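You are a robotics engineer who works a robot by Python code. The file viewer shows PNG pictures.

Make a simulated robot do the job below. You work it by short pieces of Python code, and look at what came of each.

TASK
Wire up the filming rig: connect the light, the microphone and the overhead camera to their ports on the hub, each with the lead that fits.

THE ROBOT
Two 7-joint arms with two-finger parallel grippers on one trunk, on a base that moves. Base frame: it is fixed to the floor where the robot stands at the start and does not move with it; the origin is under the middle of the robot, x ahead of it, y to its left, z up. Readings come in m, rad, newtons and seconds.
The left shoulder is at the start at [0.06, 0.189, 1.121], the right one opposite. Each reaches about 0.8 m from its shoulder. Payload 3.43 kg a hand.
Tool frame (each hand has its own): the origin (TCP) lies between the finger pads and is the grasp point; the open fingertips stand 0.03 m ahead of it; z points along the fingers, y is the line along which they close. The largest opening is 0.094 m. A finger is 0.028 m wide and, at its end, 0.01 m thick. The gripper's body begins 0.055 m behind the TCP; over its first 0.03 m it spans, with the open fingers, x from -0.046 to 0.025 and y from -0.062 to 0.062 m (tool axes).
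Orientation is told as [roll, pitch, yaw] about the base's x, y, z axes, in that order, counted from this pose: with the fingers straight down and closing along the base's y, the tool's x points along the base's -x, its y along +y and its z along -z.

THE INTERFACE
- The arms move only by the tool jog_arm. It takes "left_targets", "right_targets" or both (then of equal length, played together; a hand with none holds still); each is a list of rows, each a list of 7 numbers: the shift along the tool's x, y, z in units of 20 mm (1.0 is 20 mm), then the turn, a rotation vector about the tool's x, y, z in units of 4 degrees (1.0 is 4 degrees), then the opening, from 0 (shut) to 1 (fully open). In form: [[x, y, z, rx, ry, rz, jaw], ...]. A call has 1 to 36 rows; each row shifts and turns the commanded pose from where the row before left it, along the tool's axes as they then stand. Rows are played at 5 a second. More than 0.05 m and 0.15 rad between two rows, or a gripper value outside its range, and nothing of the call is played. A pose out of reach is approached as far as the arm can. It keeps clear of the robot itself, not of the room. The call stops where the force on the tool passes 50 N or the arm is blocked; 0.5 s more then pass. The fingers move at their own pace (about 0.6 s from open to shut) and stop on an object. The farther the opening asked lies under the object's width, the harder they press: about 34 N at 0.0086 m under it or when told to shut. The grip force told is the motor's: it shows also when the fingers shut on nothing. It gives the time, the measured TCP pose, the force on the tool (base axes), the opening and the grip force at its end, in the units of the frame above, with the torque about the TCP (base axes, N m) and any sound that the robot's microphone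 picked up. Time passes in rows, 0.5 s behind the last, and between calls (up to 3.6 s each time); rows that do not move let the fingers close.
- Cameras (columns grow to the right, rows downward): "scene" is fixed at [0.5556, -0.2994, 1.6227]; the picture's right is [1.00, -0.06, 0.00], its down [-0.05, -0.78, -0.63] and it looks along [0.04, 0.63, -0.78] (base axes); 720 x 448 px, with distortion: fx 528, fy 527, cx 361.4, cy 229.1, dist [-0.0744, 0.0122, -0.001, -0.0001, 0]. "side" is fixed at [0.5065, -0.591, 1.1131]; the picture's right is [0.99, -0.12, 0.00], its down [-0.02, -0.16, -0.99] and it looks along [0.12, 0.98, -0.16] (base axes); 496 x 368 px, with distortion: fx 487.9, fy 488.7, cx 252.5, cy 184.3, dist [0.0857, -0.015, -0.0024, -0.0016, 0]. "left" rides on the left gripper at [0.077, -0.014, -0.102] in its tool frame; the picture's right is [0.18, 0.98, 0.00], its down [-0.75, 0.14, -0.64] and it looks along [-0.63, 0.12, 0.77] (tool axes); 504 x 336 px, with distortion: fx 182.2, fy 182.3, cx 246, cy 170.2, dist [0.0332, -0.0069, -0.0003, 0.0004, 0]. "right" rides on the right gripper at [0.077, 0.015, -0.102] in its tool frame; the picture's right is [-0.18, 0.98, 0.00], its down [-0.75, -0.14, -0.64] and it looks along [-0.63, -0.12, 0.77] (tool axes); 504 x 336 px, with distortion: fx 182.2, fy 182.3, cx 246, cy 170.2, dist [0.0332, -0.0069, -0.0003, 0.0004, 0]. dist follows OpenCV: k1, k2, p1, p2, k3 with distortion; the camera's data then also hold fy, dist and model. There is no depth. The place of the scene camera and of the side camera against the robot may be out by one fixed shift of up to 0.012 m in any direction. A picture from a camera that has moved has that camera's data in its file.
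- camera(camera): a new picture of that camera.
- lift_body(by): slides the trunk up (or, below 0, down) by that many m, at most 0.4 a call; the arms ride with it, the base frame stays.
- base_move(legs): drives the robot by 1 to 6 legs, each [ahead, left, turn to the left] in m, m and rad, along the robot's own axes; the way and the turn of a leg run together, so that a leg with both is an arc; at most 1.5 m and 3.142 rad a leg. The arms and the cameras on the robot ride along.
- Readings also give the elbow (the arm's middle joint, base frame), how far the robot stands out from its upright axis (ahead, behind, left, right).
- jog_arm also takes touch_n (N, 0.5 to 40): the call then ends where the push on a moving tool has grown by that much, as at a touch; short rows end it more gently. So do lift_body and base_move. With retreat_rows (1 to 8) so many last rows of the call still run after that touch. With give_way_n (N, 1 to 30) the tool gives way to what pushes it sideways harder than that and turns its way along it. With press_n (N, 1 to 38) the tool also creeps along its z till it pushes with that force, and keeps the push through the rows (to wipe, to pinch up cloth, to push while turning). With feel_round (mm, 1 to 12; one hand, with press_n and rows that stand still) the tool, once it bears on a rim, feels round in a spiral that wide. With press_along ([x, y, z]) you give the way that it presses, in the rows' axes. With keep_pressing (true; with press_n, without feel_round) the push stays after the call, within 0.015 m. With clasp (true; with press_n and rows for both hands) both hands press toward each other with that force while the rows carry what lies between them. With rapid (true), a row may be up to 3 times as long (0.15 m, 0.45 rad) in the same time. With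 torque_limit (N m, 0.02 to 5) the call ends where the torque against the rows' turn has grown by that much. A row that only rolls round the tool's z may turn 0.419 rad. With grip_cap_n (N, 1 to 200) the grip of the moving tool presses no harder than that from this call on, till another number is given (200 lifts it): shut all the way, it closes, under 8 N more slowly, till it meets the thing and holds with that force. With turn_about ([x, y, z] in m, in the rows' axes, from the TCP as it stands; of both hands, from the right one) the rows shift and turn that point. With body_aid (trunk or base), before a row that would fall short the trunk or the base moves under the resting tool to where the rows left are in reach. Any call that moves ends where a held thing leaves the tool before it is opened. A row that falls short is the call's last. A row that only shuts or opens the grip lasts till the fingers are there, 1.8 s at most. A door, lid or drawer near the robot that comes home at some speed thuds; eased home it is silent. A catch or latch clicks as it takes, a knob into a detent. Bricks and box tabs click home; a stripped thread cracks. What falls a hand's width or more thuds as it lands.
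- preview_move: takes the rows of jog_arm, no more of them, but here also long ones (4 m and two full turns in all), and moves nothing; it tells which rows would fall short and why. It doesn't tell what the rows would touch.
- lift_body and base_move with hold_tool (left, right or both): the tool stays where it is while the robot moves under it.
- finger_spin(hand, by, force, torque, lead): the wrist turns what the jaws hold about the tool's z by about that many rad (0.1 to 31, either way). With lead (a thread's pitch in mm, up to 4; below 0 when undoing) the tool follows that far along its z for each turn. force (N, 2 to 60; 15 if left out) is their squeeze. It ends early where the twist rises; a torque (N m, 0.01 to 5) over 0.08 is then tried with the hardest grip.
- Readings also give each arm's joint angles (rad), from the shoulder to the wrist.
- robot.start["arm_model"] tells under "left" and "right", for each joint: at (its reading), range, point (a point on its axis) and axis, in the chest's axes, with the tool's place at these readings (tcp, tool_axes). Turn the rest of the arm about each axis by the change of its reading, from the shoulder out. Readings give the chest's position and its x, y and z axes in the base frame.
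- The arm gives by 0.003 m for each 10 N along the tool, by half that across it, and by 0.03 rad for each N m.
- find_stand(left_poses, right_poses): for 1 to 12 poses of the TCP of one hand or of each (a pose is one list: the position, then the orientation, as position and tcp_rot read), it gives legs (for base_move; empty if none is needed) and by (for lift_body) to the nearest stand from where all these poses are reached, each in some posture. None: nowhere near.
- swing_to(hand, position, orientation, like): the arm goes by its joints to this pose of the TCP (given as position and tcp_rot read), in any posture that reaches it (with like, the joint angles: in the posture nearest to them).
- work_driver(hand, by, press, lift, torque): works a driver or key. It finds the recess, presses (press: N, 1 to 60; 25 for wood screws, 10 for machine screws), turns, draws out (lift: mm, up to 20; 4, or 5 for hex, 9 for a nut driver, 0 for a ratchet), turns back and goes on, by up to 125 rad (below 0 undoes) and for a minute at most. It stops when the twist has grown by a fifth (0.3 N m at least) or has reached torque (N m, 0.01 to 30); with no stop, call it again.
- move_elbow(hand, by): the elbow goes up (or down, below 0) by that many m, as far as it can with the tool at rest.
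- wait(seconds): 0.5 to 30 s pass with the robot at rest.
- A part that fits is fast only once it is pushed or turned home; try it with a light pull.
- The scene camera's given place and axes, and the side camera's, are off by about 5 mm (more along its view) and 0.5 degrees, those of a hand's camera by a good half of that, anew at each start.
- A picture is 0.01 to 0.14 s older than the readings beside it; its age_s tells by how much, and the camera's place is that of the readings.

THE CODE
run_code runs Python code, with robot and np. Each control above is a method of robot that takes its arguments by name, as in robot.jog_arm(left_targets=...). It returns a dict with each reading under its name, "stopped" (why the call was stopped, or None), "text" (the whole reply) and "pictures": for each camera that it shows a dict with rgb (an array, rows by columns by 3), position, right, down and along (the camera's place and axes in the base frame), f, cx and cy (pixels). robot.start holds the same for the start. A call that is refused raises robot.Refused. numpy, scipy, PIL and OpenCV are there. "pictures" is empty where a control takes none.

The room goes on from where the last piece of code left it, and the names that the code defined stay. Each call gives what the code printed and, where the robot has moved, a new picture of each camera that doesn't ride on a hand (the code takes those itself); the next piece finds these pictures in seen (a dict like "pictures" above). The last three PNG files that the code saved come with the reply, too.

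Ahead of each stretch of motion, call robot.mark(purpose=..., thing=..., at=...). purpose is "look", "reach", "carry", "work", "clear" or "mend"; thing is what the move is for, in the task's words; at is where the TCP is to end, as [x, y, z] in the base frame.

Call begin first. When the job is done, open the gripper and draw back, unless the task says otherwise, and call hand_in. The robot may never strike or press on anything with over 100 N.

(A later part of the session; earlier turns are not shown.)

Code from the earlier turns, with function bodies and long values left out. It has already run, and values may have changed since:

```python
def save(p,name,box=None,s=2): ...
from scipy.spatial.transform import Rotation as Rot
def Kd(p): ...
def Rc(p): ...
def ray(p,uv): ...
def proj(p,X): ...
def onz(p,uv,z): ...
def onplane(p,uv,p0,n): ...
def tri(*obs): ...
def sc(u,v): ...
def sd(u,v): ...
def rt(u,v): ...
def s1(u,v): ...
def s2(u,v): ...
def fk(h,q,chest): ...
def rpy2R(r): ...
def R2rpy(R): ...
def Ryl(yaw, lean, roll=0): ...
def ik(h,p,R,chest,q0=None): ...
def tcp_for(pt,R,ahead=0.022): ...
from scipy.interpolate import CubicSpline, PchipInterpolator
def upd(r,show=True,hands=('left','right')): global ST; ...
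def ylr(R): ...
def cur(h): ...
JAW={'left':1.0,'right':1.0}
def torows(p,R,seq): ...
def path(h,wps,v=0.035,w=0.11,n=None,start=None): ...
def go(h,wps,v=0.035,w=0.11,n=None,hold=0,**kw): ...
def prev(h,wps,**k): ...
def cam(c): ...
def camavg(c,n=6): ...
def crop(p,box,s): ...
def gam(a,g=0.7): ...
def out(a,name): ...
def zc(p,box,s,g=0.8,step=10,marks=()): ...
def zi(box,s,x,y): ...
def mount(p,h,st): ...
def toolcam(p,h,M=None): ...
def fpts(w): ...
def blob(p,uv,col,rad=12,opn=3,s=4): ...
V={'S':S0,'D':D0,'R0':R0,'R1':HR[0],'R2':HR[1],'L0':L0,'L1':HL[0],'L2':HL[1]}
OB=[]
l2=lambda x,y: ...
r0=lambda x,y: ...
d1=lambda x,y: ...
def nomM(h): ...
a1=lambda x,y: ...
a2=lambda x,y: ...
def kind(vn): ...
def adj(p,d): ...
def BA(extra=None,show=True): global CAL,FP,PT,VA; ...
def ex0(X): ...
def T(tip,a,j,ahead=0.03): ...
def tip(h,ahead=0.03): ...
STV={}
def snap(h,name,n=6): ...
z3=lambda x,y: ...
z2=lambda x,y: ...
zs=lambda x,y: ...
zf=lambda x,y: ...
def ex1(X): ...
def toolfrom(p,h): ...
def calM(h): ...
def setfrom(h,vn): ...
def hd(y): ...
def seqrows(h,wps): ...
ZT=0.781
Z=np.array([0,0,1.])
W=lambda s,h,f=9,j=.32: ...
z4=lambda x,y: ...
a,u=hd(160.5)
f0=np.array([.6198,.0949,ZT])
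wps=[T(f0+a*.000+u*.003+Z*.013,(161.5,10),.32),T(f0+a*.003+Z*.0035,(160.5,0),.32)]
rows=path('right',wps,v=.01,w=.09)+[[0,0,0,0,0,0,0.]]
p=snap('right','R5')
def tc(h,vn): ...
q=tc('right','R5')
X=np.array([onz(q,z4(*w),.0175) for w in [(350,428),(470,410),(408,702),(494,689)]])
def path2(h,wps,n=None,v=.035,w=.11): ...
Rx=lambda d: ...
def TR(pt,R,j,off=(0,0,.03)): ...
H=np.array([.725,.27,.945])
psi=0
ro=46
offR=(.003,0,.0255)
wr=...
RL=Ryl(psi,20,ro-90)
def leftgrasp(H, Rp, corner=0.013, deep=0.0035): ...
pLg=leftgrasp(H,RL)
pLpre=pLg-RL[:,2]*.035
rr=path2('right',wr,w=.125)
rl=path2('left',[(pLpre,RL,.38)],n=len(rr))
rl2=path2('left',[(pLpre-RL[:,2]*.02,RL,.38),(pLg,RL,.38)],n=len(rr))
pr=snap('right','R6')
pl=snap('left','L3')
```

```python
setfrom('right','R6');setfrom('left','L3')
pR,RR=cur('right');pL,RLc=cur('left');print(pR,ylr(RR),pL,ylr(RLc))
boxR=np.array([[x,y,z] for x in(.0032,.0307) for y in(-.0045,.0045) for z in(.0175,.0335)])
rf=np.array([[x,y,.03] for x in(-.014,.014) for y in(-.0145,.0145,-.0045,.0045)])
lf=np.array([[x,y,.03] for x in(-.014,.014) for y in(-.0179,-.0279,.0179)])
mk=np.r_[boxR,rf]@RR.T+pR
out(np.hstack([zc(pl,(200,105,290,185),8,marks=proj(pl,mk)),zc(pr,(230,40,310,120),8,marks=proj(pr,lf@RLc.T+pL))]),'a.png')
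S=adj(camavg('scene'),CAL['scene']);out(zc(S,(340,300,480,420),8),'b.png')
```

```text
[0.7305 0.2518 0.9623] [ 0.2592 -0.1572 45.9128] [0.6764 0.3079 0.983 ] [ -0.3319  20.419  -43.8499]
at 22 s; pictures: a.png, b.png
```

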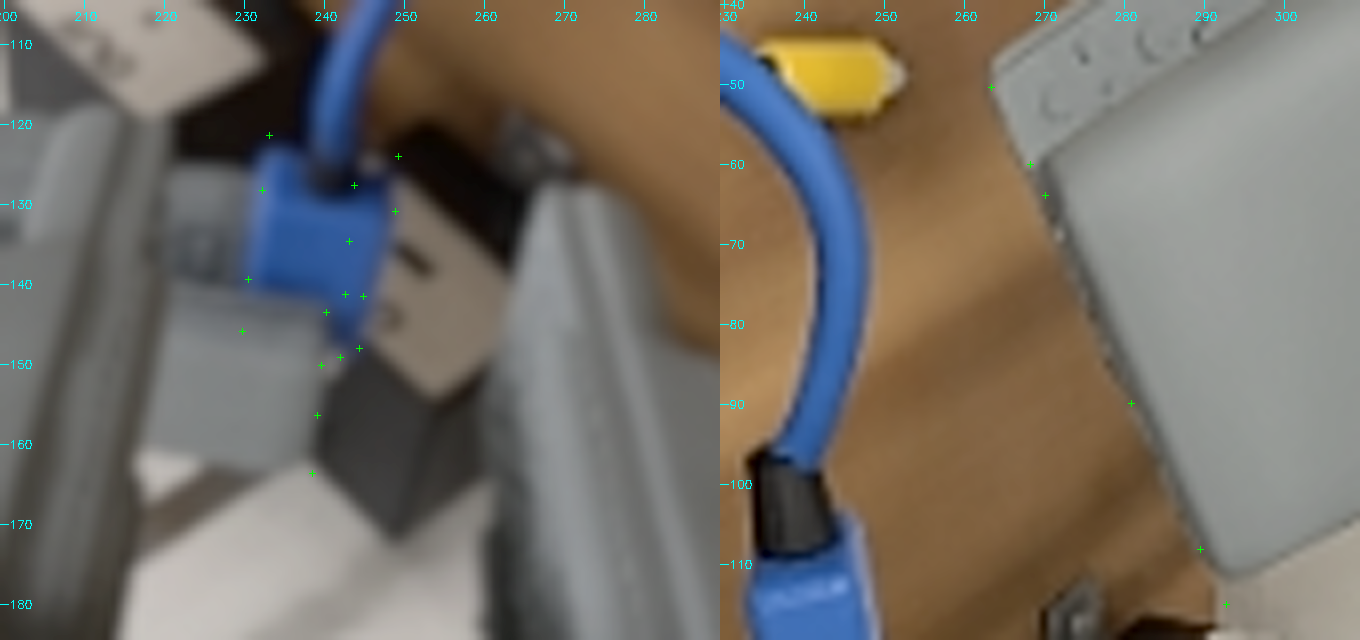

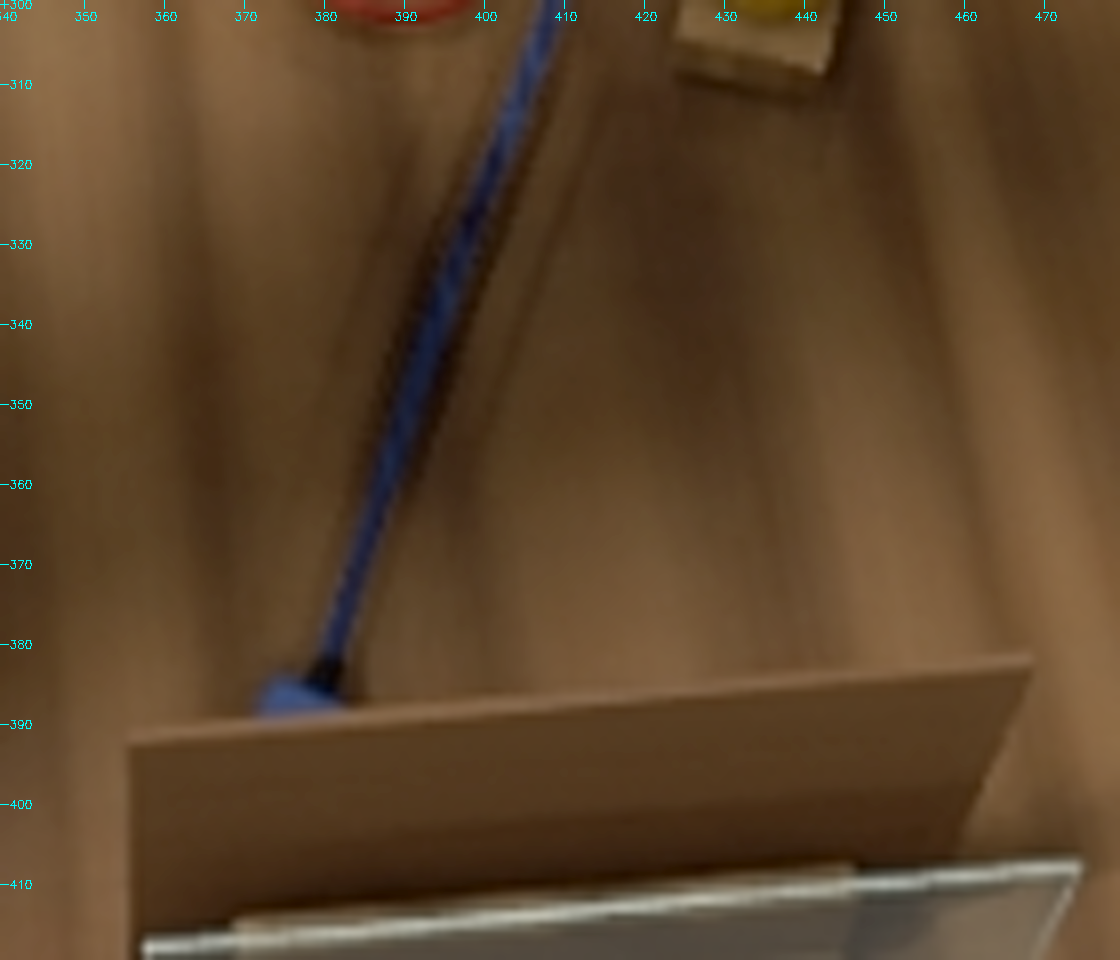

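```python
Hc=pR+RR@np.array([.0032,0,.0255])
RLg=RR@Ryl(0,0).T@Ryl(0,20,-90)
pLg=leftgrasp(Hc,RLg,corner=.0128,deep=.004)+RLg[:,1]*-.0005
print(pLg,ylr(RLg))
robot.mark(purpose='reach',thing='blue lead, first plug from the right hand',at=list(pLg))
rows=path2('left',[(pLg,RLg,.38)],v=.015)+[[0,0,0,0,0,0,0.]]
upd(robot.jog_arm(left_targets=rows));JAW['left']=0.
pr=snap('right','R7');pl=snap('left','L4')
out(np.hstack([zc(pl,(200,100,290,185),8),zc(pr,(210,80,300,165),8)]),'a.png')
```

```text
[0.6909 0.283  0.9589] [  0.4781  19.8477 -44.087 ]
t 24.5 stopped None
left [0.6905 0.2826 0.9578] ylr [  1.13  18.97 -44.24] F [0.2, 0.1, 0.3] T [0.05, 0.02, -0.04] open 0.0158 34.0 q [0.155, 0.243, 0.712, 1.883, 1.602, 0.775, -1.48]
right [0.7301 0.2505 0.964 ] ylr [ 0.28 -0.08 45.78] F [-0.1, -0.4, 1.2] T [-0.03, 0.02, 0.02] open 0.0087 34.9 q [-0.265, 0.656, 0.314, 1.593, 1.258, 0.817, -0.764]
left joints allow a turn about the tool's z of: [1.92, -4.538] | robot x, y, heading: [0.2602, 0.1774, -0.001] | chest position: [0.2616, 0.1805, 1.1275]
at 25 s; pictures: scene, side, a.png
```

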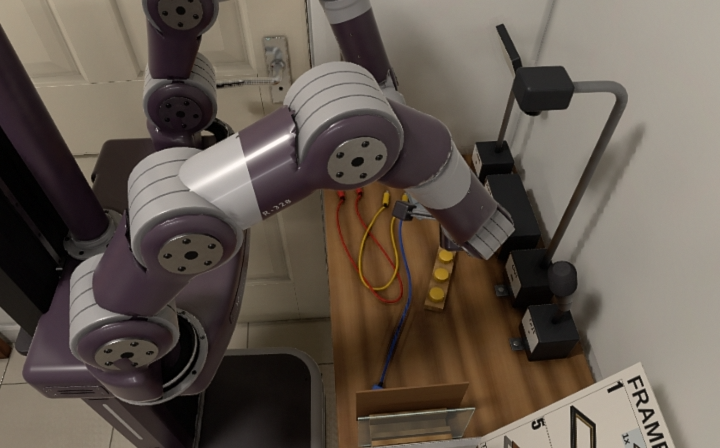

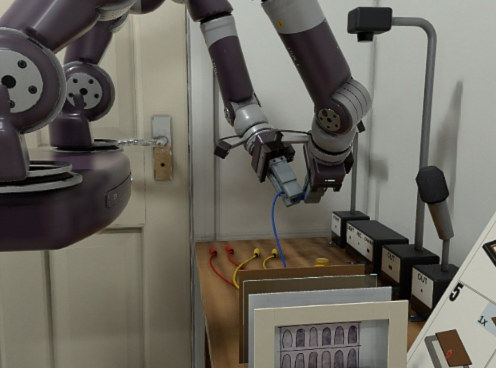

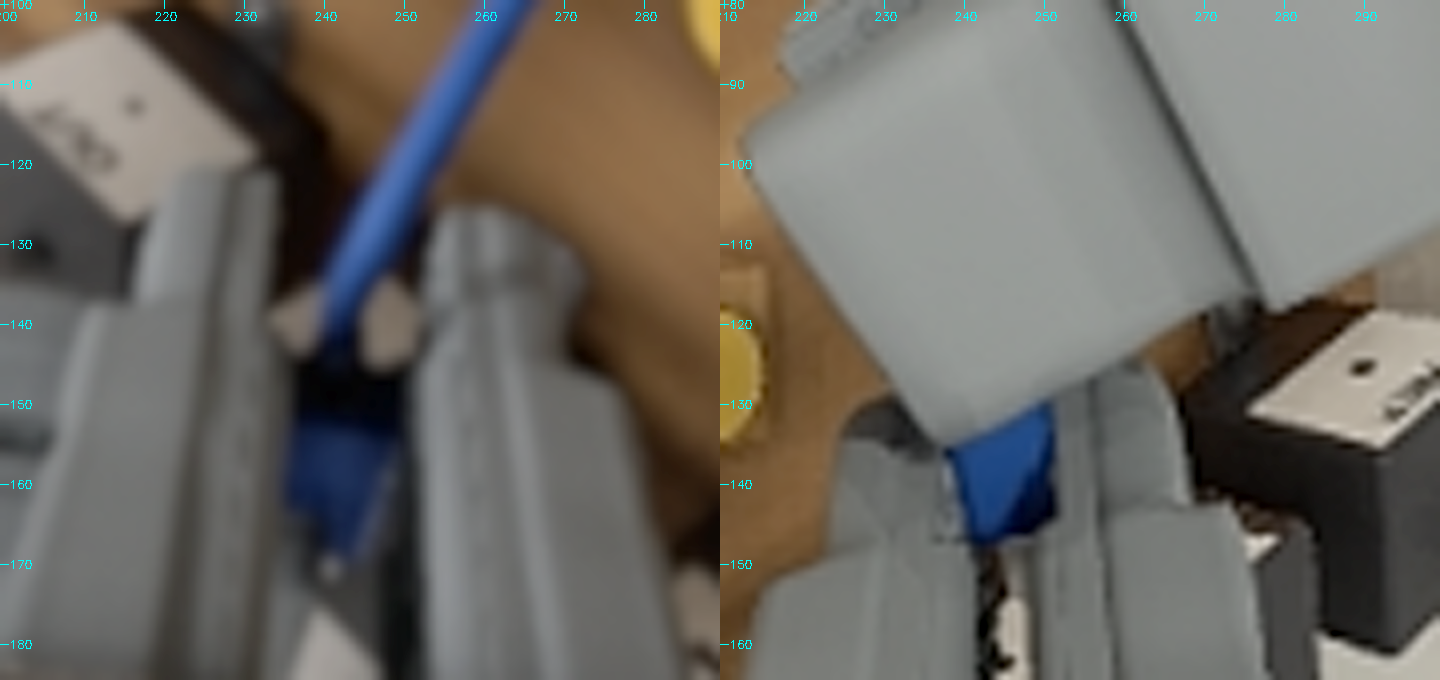

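```python
def fuse(h,vn):
    t,R=calM(h);p=adj(V[vn],CAL[h]);Rt=Rc(p)@R.T;pc=np.array(p['position'])-Rt@t
    pr_=np.array(STV[vn][h+'_position']);Rr=rpy2R(STV[vn][h+'_tcp_rot'])
    return (pc+pr_)/2,Rot.from_matrix([Rt,Rr]).mean().as_matrix()
pR,RR=fuse('right','R7');pL,RLc=fuse('left','L4')
Rplug=RR@Ryl(0,0).T@Rx(-90)   # plug axes: x ahead, y across the wide way, z up
tipP=pR+RR@np.array([.0032-.010,0,.0255])
PLUG={'tip':RLc.T@(tipP-pL),'R':RLc.T@Rplug};print(PLUG,np.degrees(np.arctan2(PLUG['R'][2,0],-PLUG['R'][0,0])))
PLUG['tip'][1]=0
lean=19.3
def PP(pt,yaw,lean,roll=0,j=0.): return TR(pt,Ryl(yaw,lean,roll),j,PLUG['tip'])
A2,U2=hd(2)
wl=[PP((.765,.335,.95),2,lean,-30),PP((.805,.325,.885),2,lean,-10),PP(PT['hubC']-A2*.025,2,lean)]
rl=path2('left',wl,v=.022)
JAW['right']=.3
wr=[(pR-RR[:,2]*.045,RR,.3),(np.array([.66,.10,1.04]),Ryl(0,0,22),.3),(np.array([.58,-.02,1.06]),Ryl(0,0,5),.3)]
rr=[[0,0,0,0,0,0,.3]]*2+path2('right',wr,v=.03)
rl=[[0,0,0,0,0,0,0.]]*6+rl
n=max(len(rr),len(rl));rr+=[[0,0,0,0,0,0,.3]]*(n-len(rr));rl+=[[0,0,0,0,0,0,0.]]*(n-len(rl))
print(n,robot.preview_move(left_targets=rl,right_targets=rr)['text'])
```

```text
{'tip': array([-0.0383, -0.0028,  0.0329]), 'R': array([[-0.9418, -0.0083, -0.336 ],
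       [-0.008 ,  1.    , -0.0021],
       [ 0.336 ,  0.0008, -0.9419]])} 19.635928189384654
19 every row is in reach
at 25 s; pictures: scene, side
```

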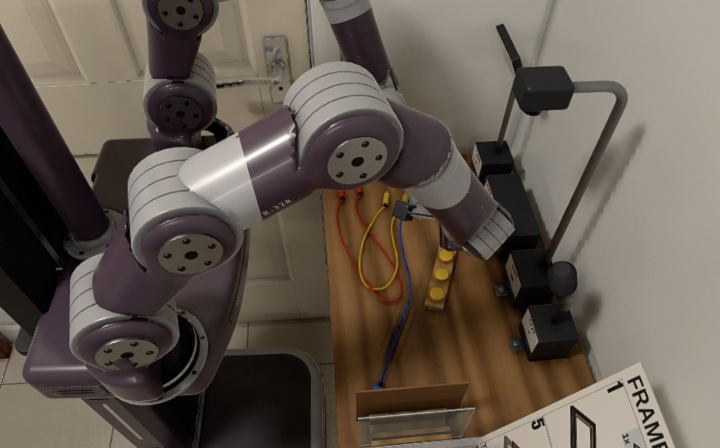

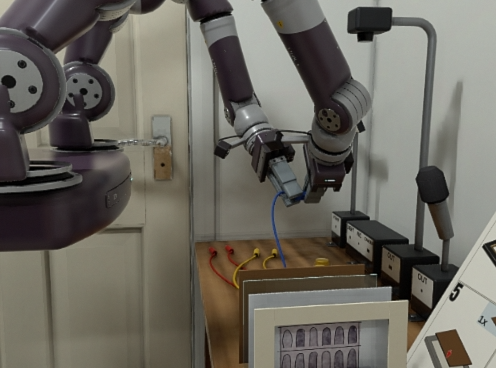

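```python
robot.mark(purpose='carry',thing='blue lead, first plug to the CAMERA port of the hub',at=list(wl[-1][0]))
upd(robot.jog_arm(left_targets=rl,right_targets=rr))
pr=snap('right','R8');pl=snap('left','L5')
pL,RLc=cur('left');print(pL+RLc@PLUG['tip'])
out(np.vstack([zc(pr,(0,0,504,240),2.4,step=50),zc(pl,(0,0,504,240),2.4,step=50)]),'a.png')
out(zc(pl,(180,120,320,210),9,marks=proj(pl,[PT['hubC'],PT['hubM'],PT['hubL'],pL+RLc@PLUG['tip']])),'b.png')
```

```text
t 29.9 stopped None
left [0.7857 0.3008 0.8427] ylr [ 1.87 19.77  0.27] F [0.8, -0.5, 0.3] T [-0.02, 0.0, 0.01] open 0.0158 34.0 q [-0.178, 1.051, -0.175, 1.939, 1.391, -0.075, -1.194]
right [ 0.5778 -0.0189  1.0582] ylr [-0.49 -0.29  5.44] F [0.3, -0.2, 0.5] T [0.02, 0.03, 0.0] open 0.0279 0.2 q [0.117, -0.056, 0.213, 2.236, 0.136, 0.768, -0.208]
left joints allow a turn about the tool's z of: [1.745, -4.538] | right joints allow a turn about the tool's z of: [3.142, -2.793] | robot x, y, heading: [0.2602, 0.1773, -0.001] | chest position: [0.2621, 0.18, 1.1278]
[0.8328 0.3024 0.8247]
at 30 s; pictures: scene, side, a.png, b.png
```

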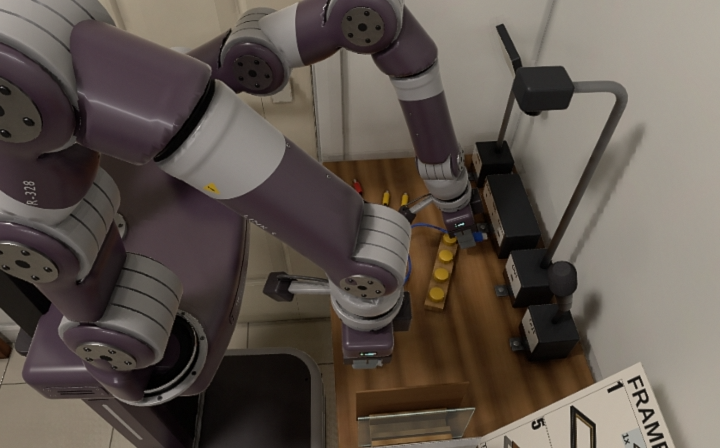

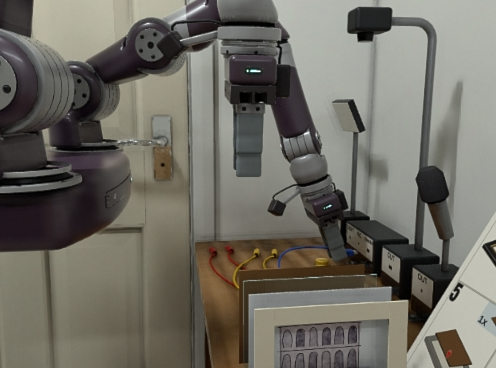

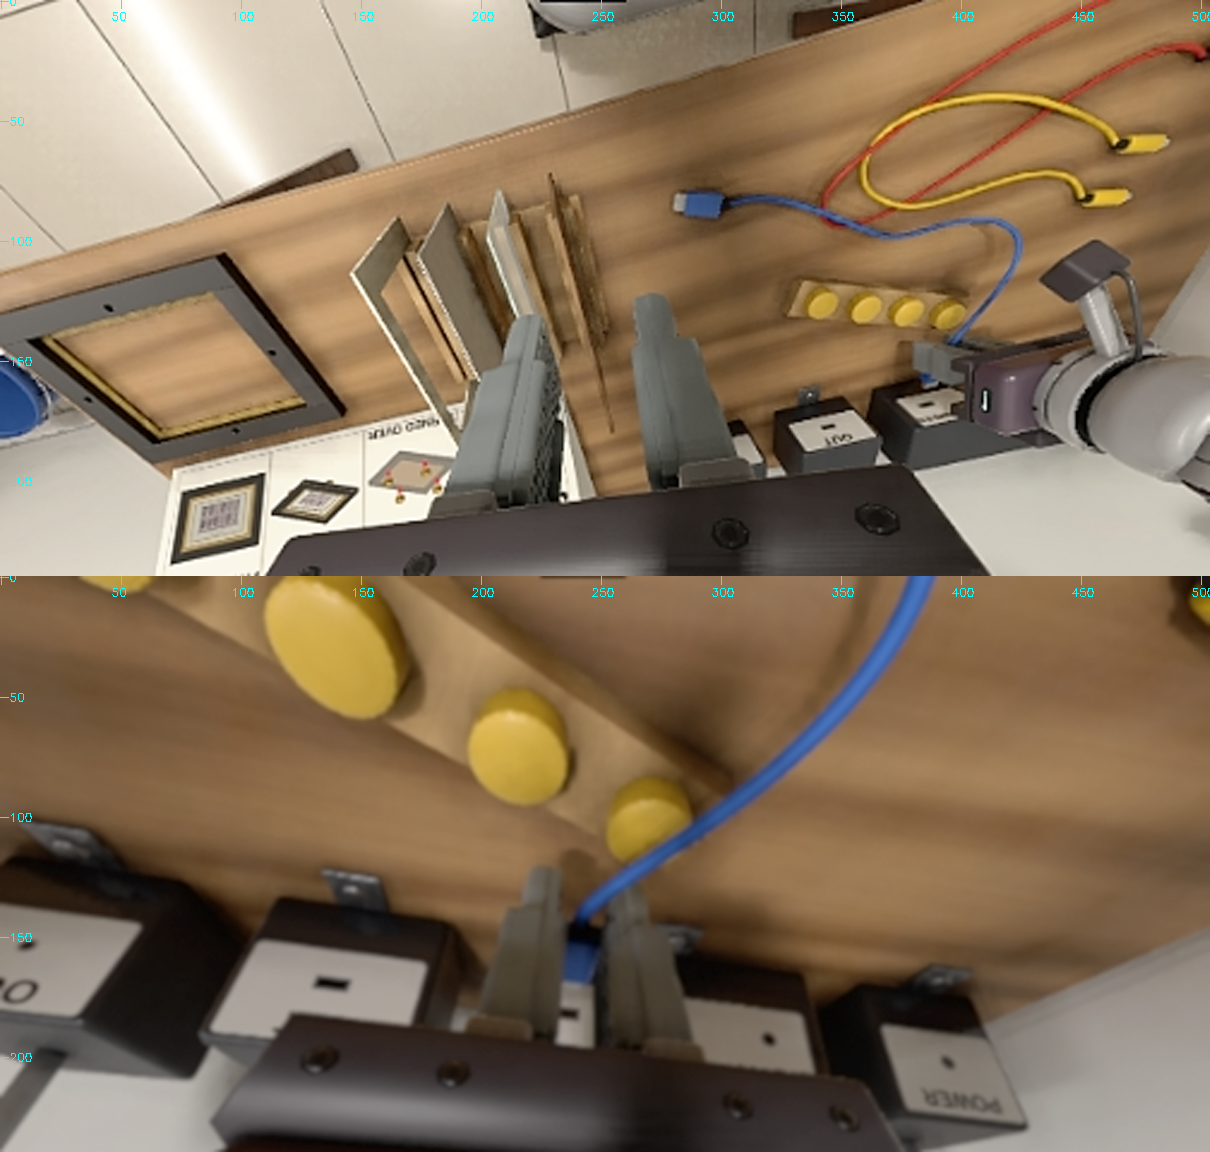

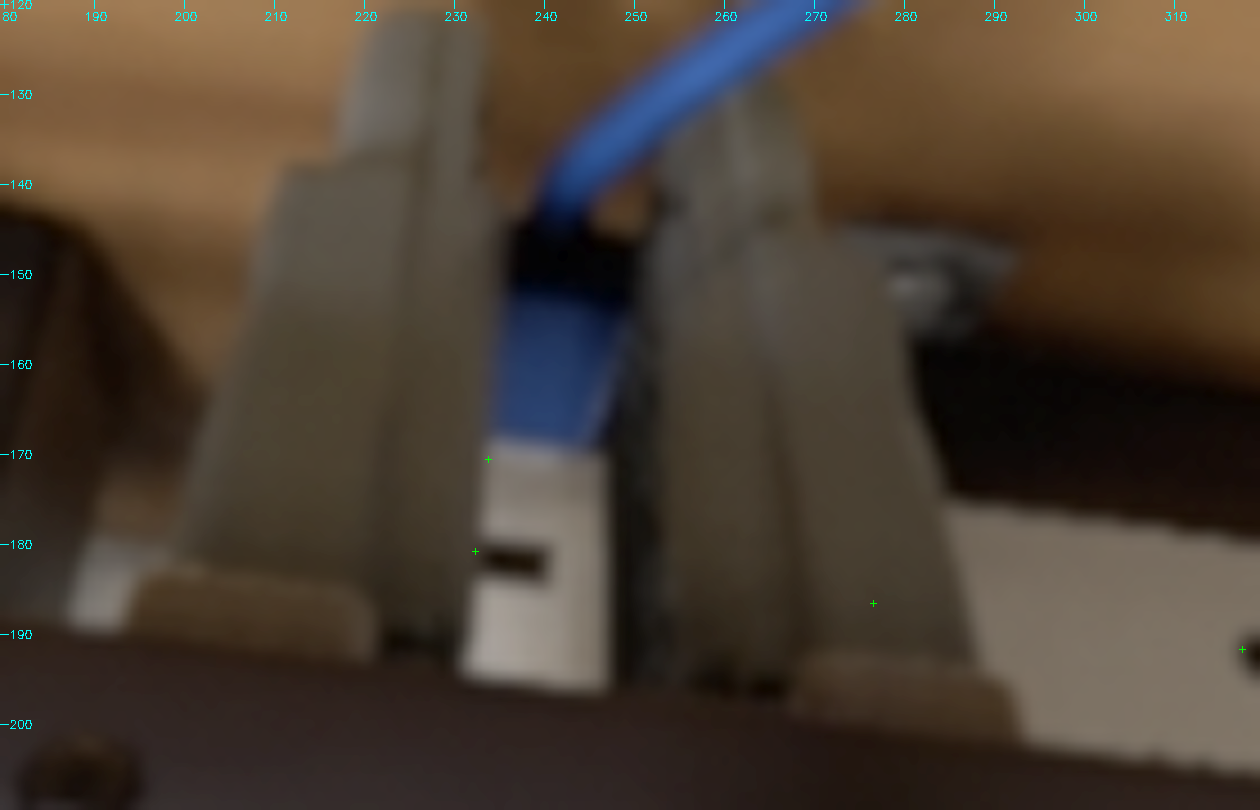

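```python
def dark(p,uv,ru=6,rv=4):
    a=p['rgb'].astype(float).mean(2);u,v=np.round(uv).astype(int)
    for _ in range(2):
        c=a[v-rv:v+rv+1,u-ru:u+ru+1];bg=np.median(np.r_[c[0],c[-1],c[:,0],c[:,-1]]);w=np.clip(bg-c,0,None);w=np.clip(w-.2*w.max(),0,None)
        yy,xx=np.mgrid[v-rv:v+rv+1,u-ru:u+ru+1];q=np.array([(w*xx).sum(),(w*yy).sum()])/w.sum();u,v=np.round(q).astype(int)
    return q
f24=lambda x,y,o=0: zi((0,0),2.4,x,y-o)
add=[('L5','cam',dark(V['L5'],f24(331,984,576),11,6)),('L5','hubL',dark(V['L5'],f24(769,1039,576),6,6)),('L5','light',dark(V['L5'],f24(948,1062,576),6,6)),('L5','mic',dark(V['L5'],f24(26,943,576),7,5)),
('R8','cam',dark(V['R8'],f24(826,426),6,3)),('R8','hubC',dark(V['R8'],f24(927,405),6,3)),('R6','light',dark(V['R6'],f24(697,301),4,3)),('R7','light',dark(V['R7'],zi((210,80),8,1362-720,367),4,3)),
('L3','cam',dark(V['L3'],zi((200,105),8,414,262),3,3)),('L4','mic',dark(V['L4'],zi((200,100),8,135,106),3,3))]
tl=[]
for vn,k,uv in add:
    u,v=np.round(uv).astype(int);u=max(u,12);tl.append(zc(V[vn],(u-12,v-12,u+12,v+12),10,step=1000,marks=[uv,proj(VA[vn],PT[k])]));print(vn,k,uv,proj(VA[vn],PT[k]))
out(np.vstack([np.hstack(tl[:5]),np.hstack(tl[5:])]),'a.png')
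S=adj(camavg('scene'),CAL['scene']);D=adj(camavg('side'),CAL['side']);tp=pL+RLc@PLUG['tip']
out(np.hstack([zc(S,(455,210,515,265),11,marks=proj(S,[tp,PT['hubC']])),zc(D,(325,225,385,280),11,marks=proj(D,[tp,PT['hubC']]))]),'b.png')
out(zc(pl,(225,160,255,192),30,g=.8),'c.png')
```

```text
L5 cam [137.782  169.4072] [135.6127 168.5362]
L5 hubL [319.8669 192.5986] [317.5591 191.6646]
L5 light [394.5083 202.2945] [392.2111 201.4831]
L5 mic [ 10.9391 153.3808] [  8.895 152.898]
R8 cam [344.1019 177.1494] [344.0893 176.8519]
R8 hubC [385.5401 167.8643] [384.7342 167.6624]
R6 light [287.9242 124.0617] [289.1977 125.9689]
R7 light [288.0862 124.1988] [289.1724 125.7915]
L3 cam [251.0571 136.8907] [251.6267 135.4324]
L4 mic [216.4187 112.8749] [215.6517 112.8119]
at 30 s; pictures: a.png, b.png, c.png
```

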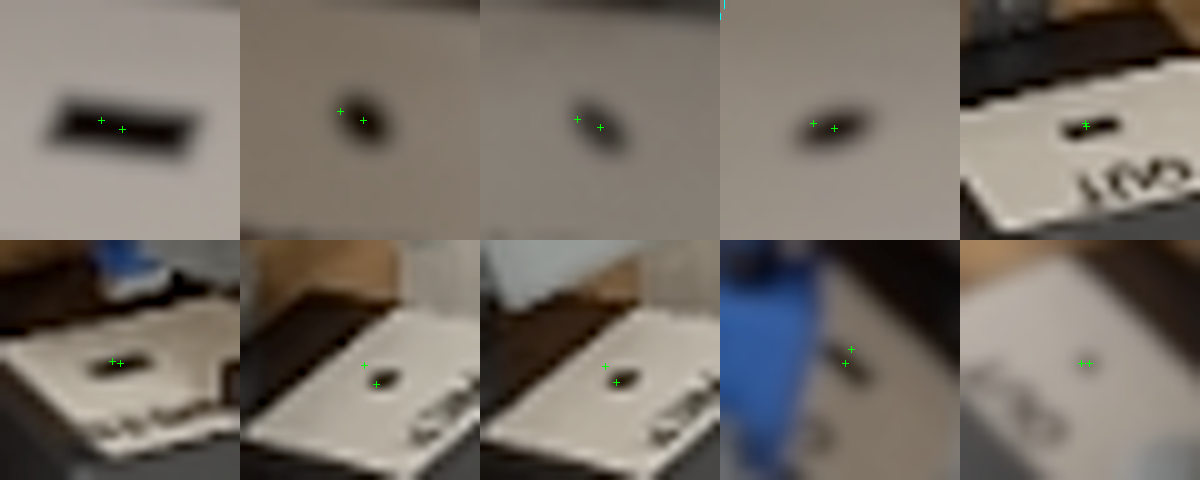

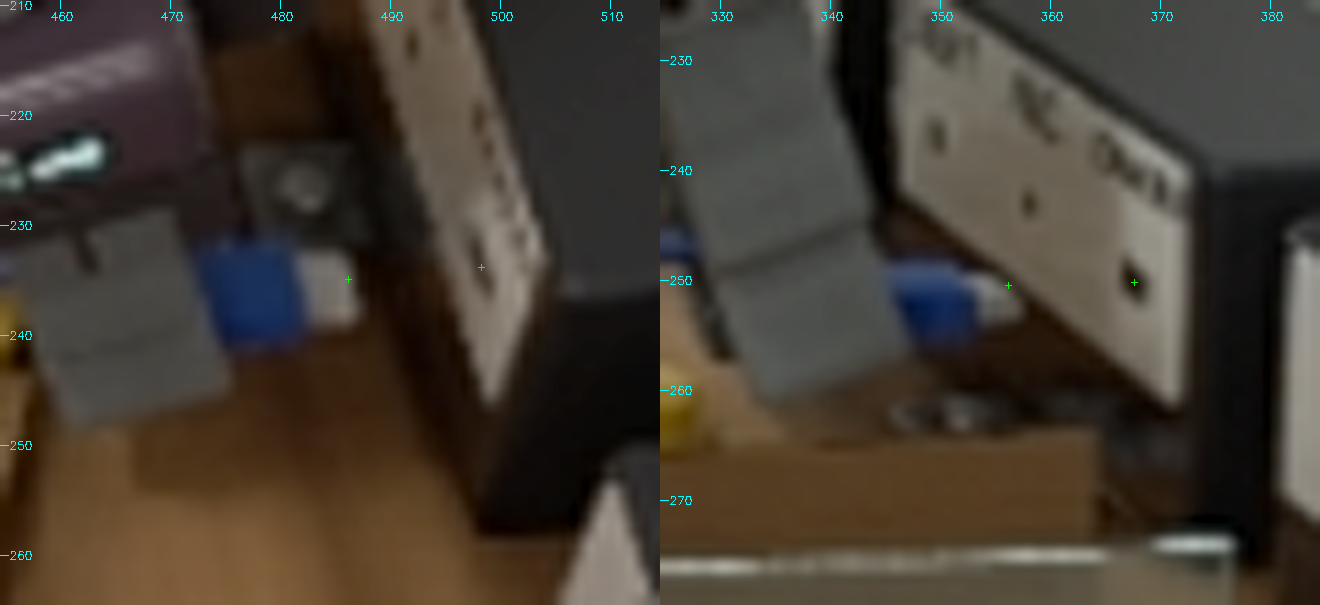

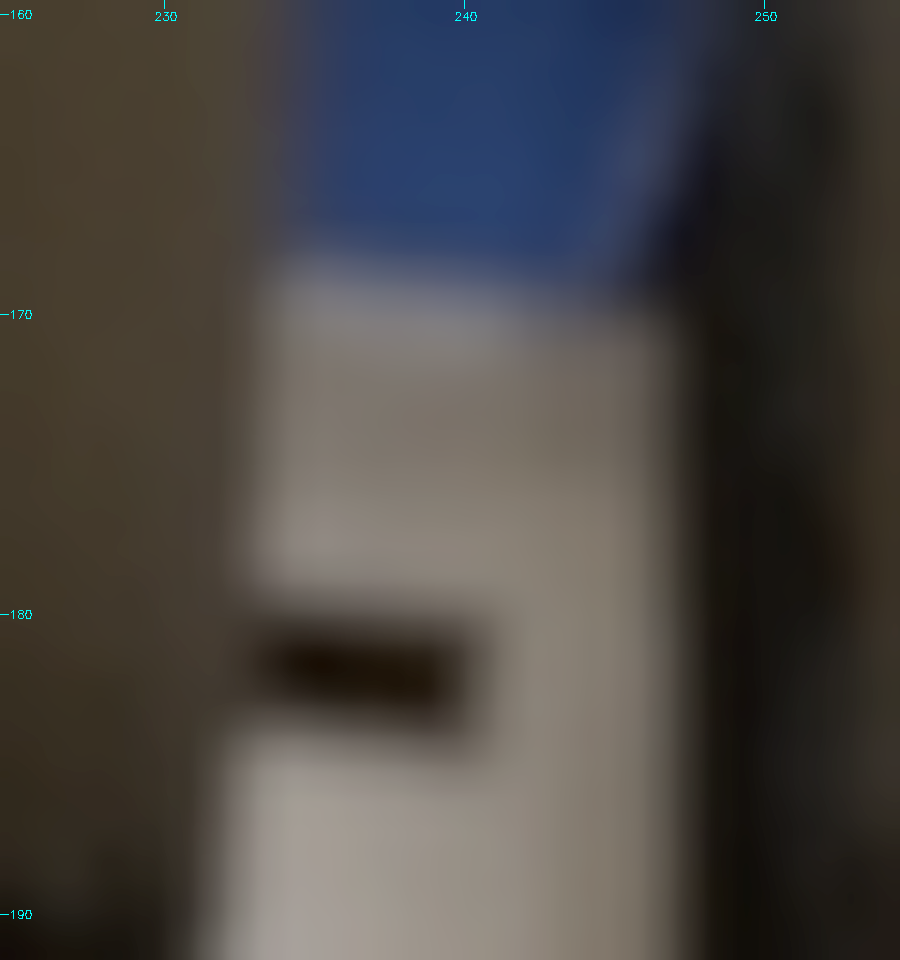

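```python
def tilefix(uv,x,y):
    u,v=np.round(uv).astype(int);return zi((max(u,12)-12,v-12),10,x,y)
fix={5:(118,126),6:(141,140),7:(142,140),8:(128,124),9:(127,122)}
for i,(vn,k,uv) in enumerate(add):
    OB.append((vn,k,tilefix(uv,*fix[i]) if i in fix else uv,.3))
e=[onplane(VA['L5'],tilefix(add[0][2],*q),PT['cam'],A2) for q in[(52,122),(196,137),(125,107),(121,148)]]
print('port size',np.linalg.norm(e[0]-e[1]),np.linalg.norm(e[2]-e[3]),e[0]-e[1])
wpx=np.diff(proj(VA['L5'],[PT['hubC'],PT['hubC']-U2*np.linalg.norm(e[0]-e[1])/2]),axis=0)[0];print(wpx)
OB.append(('L5','hubC',np.array([240.4,182.5])-wpx,.3))
OB[:]=[o for o in OB if not(o[0]=='S' and o[1]=='hubC')]+[('S','hubC',zi((455,210),11,481,270),.4)]
def ex2(X):
    ks=('light','hubL','hubM','hubC','cam','mic');Q=np.array([X[k] for k in ks]);c=np.polyfit(Q[:,1],Q[:,0],1)
    return ex1(X)+list((Q[:,0]-np.polyval(c,Q[:,1]))/.0005)
BA(ex2,show=False)
for k in('light','hubL','hubM','hubC','cam','mic'): print(k,PT[k],[(o[0],round(float(np.linalg.norm(proj(VA[o[0]],PT[k])-o[2])),1)) for o in OB if o[1]==k])
print(CAL)
S=adj(V['S'],CAL['scene']);D=adj(V['D'],CAL['side'])
t1=tri((S,zi((455,210),11,352,290)),(D,zi((325,225),11,355,297)));p1=tri((S,zi((455,210),11,481,270)),(D,zi((325,225),11,474,281)))
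print(t1,p1,p1[0]-t1[0])
setfrom('left','L5');pL,RLc=cur('left');tp=pL+RLc@PLUG['tip'];print(tp,PT['hubC']-tp,ylr(RLc))
q=tc('left','L5');Rp=PLUG['R']
bx=np.array([PLUG['tip']+Rp@[x,y,z] for x,y,z in[(0,-.006,.00225),(0,.006,.00225),(-.01,-.008,.0045),(-.01,.008,.0045),(-.0375,-.008,.0045),(-.0375,.008,.0045)]])
print(proj(q,bx))
```

```text
port size 0.013582605063677217 0.004843948573591335 [ 0.0005 -0.0136  0.0003]
[6.1102 0.7762]
light [0.8506 0.5023 0.8271] [('S', 0.7), ('D', 0.7), ('R0', 0.5), ('L5', 0.1), ('R6', 0.5), ('R7', 0.4)]
hubL [0.8533 0.407  0.8272] [('S', 0.3), ('D', 0.7), ('R0', 0.6), ('L5', 0.1)]
hubM [0.8551 0.3659 0.827 ] [('S', 3.0), ('D', 0.9)]
hubC [0.8562 0.3067 0.8274] [('D', 0.8), ('R8', 0.2), ('L5', 0.1), ('S', 0.3)]
cam [0.8594 0.2072 0.8272] [('S', 0.4), ('D', 0.6), ('L5', 0.1), ('R8', 0.4), ('L3', 0.4)]
mic [0.8628 0.0982 0.8271] [('S', 0.6), ('D', 0.2), ('L5', 0.3), ('L4', 0.2)]
{'scene': array([ 0.0025,  0.0022,  0.0042, -0.0063, -0.0026, -0.0077]), 'side': array([ 0.0032,  0.0004,  0.0006,  0.0003,  0.0034, -0.0001]), 'right': array([-0.0018, -0.0002,  0.0029,  0.0011,  0.0028,  0.001 ]), 'left': array([ 0.003 ,  0.0033, -0.0029, -0.0006,  0.0013,  0.0039])}
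(array([0.8319, 0.303 , 0.8276]), [0.0, 0.0]) (array([0.8547, 0.305 , 0.8292]), [0.2, 0.2]) [0.0228 0.002  0.0015]
[0.8325 0.3042 0.8254] [0.0237 0.0025 0.002 ] [ 1.8514 19.899   0.2327]
[[229.3587 170.3217]
 [241.4038 172.0541]
 [228.0712 166.7756]
 [245.0301 169.2552]
 [231.4157 149.207 ]
 [251.0243 152.3246]]
at 30 s; pictures: none, as the robot has not moved
```

```python
def shift(h,ds,j=None,dR=None,piv=None,**kw):
    """ds: cumulative world shifts, one per row"""
    p,R=cur(h);j=JAW[h] if j is None else j;seq=[]
    for i,d in enumerate(ds):
        if dR is None: seq.append((p+np.array(d),R,j))
        else:
            Q=Rot.from_rotvec(np.array(dR)*min(1,(i+1)/max(1,len(ds)-1))).as_matrix();c=p+R@piv
            seq.append((c+np.array(d)-Q@R@piv,Q@R,j))
    r=robot.jog_arm(**{h+'_targets':torows(p,R,seq)},**kw);JAW[h]=j
    return upd(r,hands=(h,))
d=A2*.019-U2*.0014+Z*.0015
robot.mark(purpose='carry',thing='blue lead, first plug to the CAMERA port of the hub',at=list(cur('left')[0]+d))
shift('left',[d*f for f in(.2,.55,.85,1)])
pl=snap('left','L6');S=adj(camavg('scene'),CAL['scene']);D=adj(camavg('side'),CAL['side']);pr=snap('right','R9')
out(np.hstack([zc(S,(475,220,515,255),16),zc(D,(345,235,385,270),16)]),'b.png')
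out(np.hstack([zc(pl,(220,150,260,190),16,g=.8),zc(pr,(365,148,405,188),16)]),'c.png')
```

```text
t 31.3 stopped None
left [0.805  0.304  0.8443] ylr [ 1.87 19.82  0.27] F [0.2, 0.8, -0.4] T [-0.02, -0.04, 0.02] open 0.0158 34.0 q [-0.166, 1.094, -0.218, 1.878, 2.142, -0.086, -1.96]
left joints allow a turn about the tool's z of: [0.873, -5.236] | robot x, y, heading: [0.2602, 0.1774, -0.001] | chest position: [0.2622, 0.18, 1.1278]
at 31 s; pictures: scene, side, b.png, c.png
```

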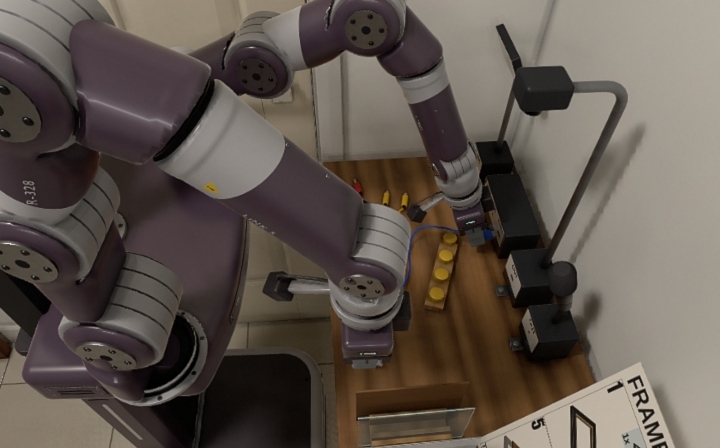

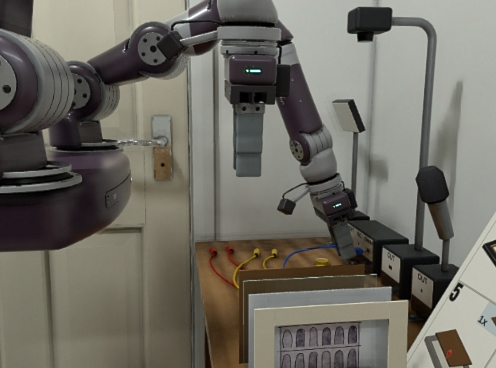

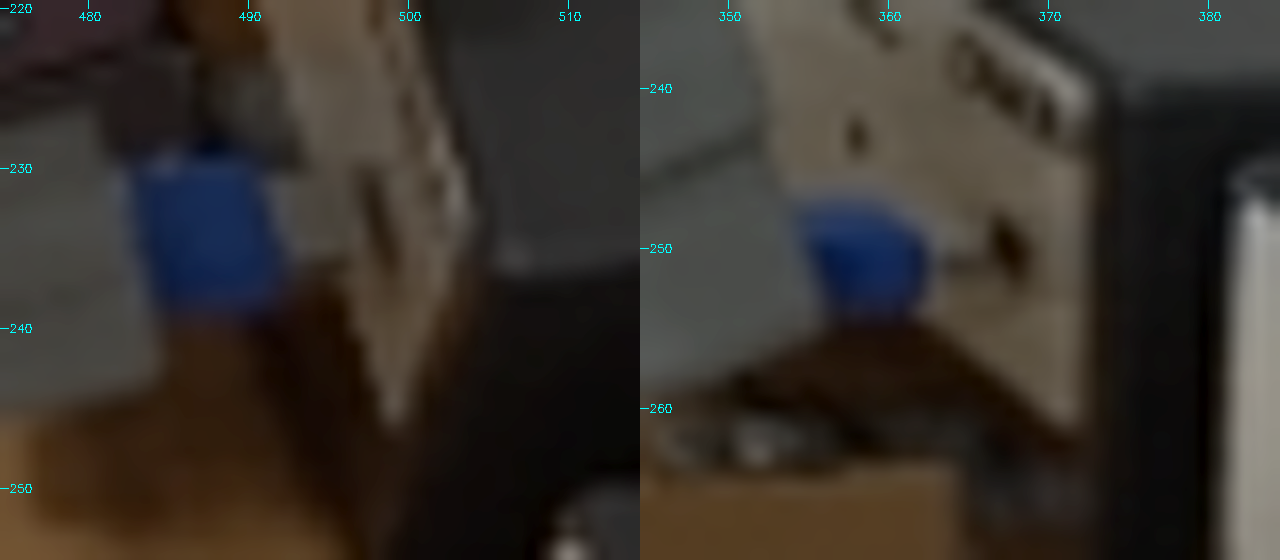

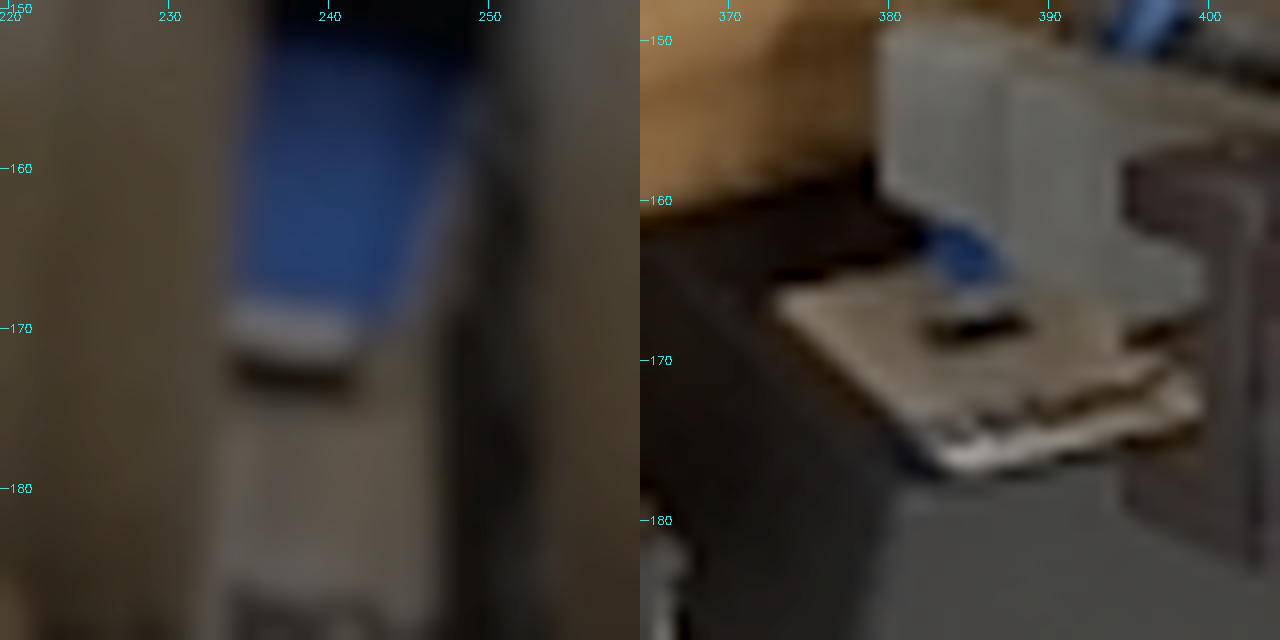

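```python
p_pre=cur('left')[0]
robot.mark(purpose='work',thing='blue lead, push the plug into the CAMERA port of the hub',at=list(p_pre+A2*.014))
r=shift('left',[A2*.0015*i for i in range(1,12)],touch_n=10)
print(cur('left')[0]-p_pre)
def looks(k,h='left',vn=None):
    global S,D,pl
    pl=snap(h,vn or 'Lx');S=adj(camavg('scene'),CAL['scene']);D=adj(camavg('side'),CAL['side'])
    o=[]
    for p_ in(S,D,pl):
        u,v=np.round(proj(p_,PT[k]-A2*.006)).astype(int);o.append(zc(p_,(u-18,v-18,u+18,v+18),13,g=.65))
    out(np.hstack(o),'b.png')
looks('hubC')
```

```text
t 34.1 stopped stopped in row 11 (left hand): the force on the tool changed by as much as was asked; the commanded pose now lies on the row's line, as far along as the tool got
left [0.8148 0.3048 0.8436] ylr [ 1.89 19.19  0.32] F [-1.3, 0.3, 0.2] T [0.01, 0.01, 0.04] open 0.0158 33.9 q [-0.159, 1.112, -0.218, 1.82, 2.534, -0.12, -2.36]
left joints allow a turn about the tool's z of: [0.698, -5.411] | robot x, y, heading: [0.2603, 0.1774, -0.001] | chest position: [0.2621, 0.1801, 1.1278] | stopped in row 11 (left hand): the force on the tool changed by as much as was asked; the commanded pose now lies on the row's line, as far along as the tool got
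[ 0.0098  0.0008 -0.0007]
at 34 s; pictures: scene, side, b.png
```

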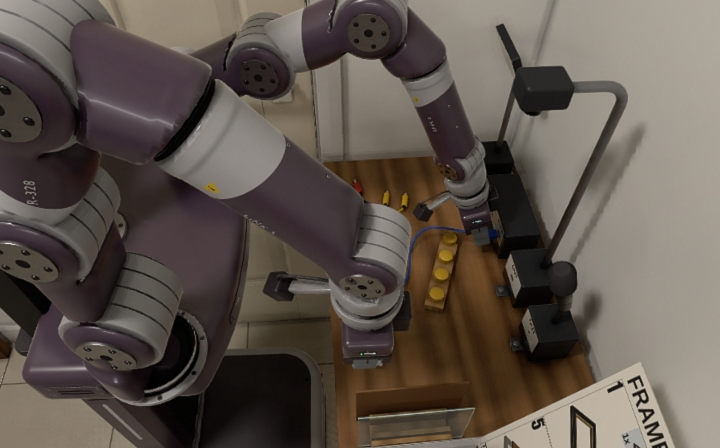

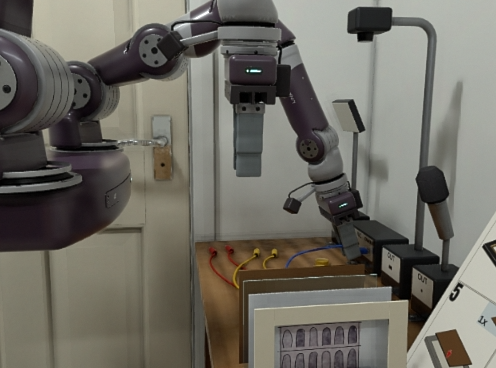

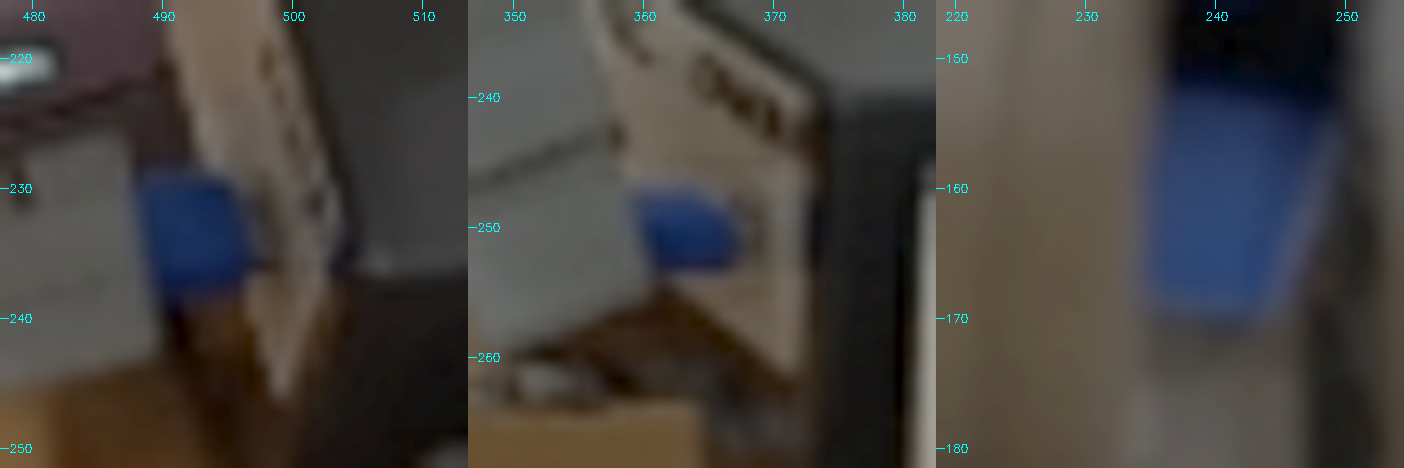

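```python
def press(h,n,rows=6,**kw):
    p,R=cur(h)
    r=robot.jog_arm(**{h+'_targets':[[0,0,0,0,0,0,JAW[h]]]*rows},press_n=n,press_along=[float(x) for x in R.T@A2],**kw)
    upd(r,hands=(h,));print('moved',cur(h)[0]-p);return r
r=press('left',20)
print(cur('left')[0]-p_pre)
looks('hubC')
```

```text
t 35.6 stopped None
left [0.8186 0.3044 0.8451] ylr [ 2.18 18.91  0.16] F [-17.8, -2.3, 2.6] T [-0.04, 0.23, 0.0] open 0.0158 33.6 q [-0.152, 1.129, -0.222, 1.782, 2.705, -0.143, -2.531]
left joints allow a turn about the tool's z of: [0.524, -5.585] | robot x, y, heading: [0.2601, 0.1773, -0.001] | chest position: [0.2588, 0.1799, 1.128] | heard: snap
moved [ 0.0038 -0.0004  0.0015]
[0.0136 0.0004 0.0008]
at 36 s; pictures: scene, side, b.png
```

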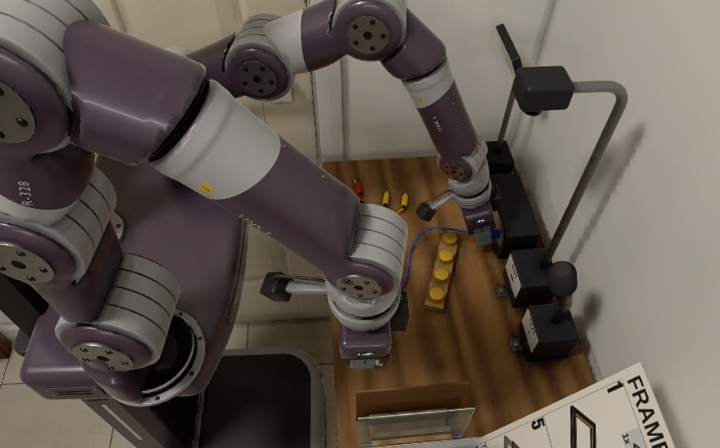

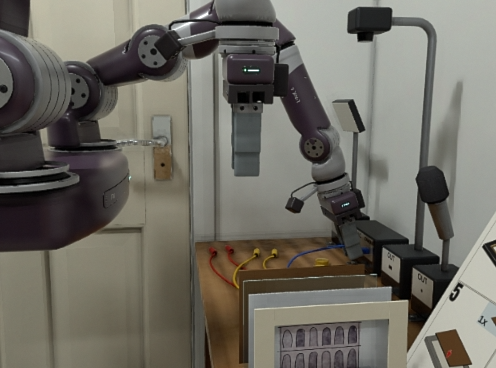

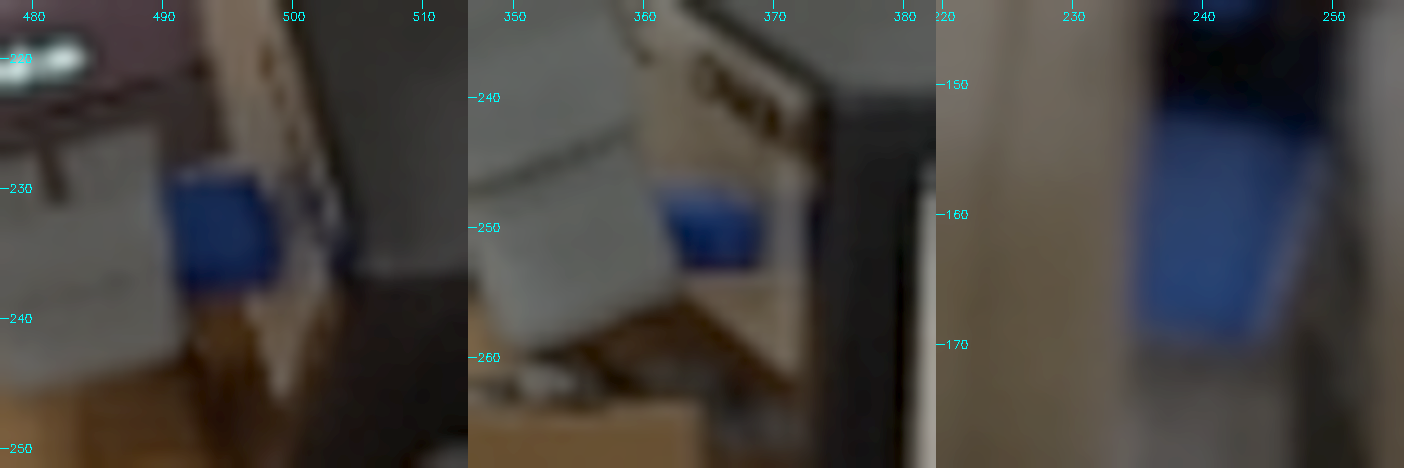

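```python
r=robot.camera(camera='left');print({k:v for k,v in r.items() if k!='pictures'})
robot.mark(purpose='work',thing='blue lead, light pull on the hub plug',at=list(cur('left')[0]-A2*.001))
p0=cur('left')[0]
r=shift('left',[-A2*.0006,-A2*.0012,-A2*.0012,-A2*.0012]);print(cur('left')[0]-p0)
```

```text
{'stopped': None, 'text': 'taken', 'taken': ''}
t 36.4 stopped None
left [0.8186 0.3044 0.845 ] ylr [ 2.19 18.97  0.22] F [-15.9, -2.5, 2.1] T [-0.03, 0.23, 0.0] open 0.0158 34.3 q [-0.154, 1.126, -0.218, 1.785, 2.669, -0.14, -2.494]
left joints allow a turn about the tool's z of: [0.524, -5.585] | robot x, y, heading: [0.2602, 0.1773, -0.001] | chest position: [0.2587, 0.1795, 1.1273]
[ 0.      0.     -0.0001]
at 36 s; pictures: scene, side
```

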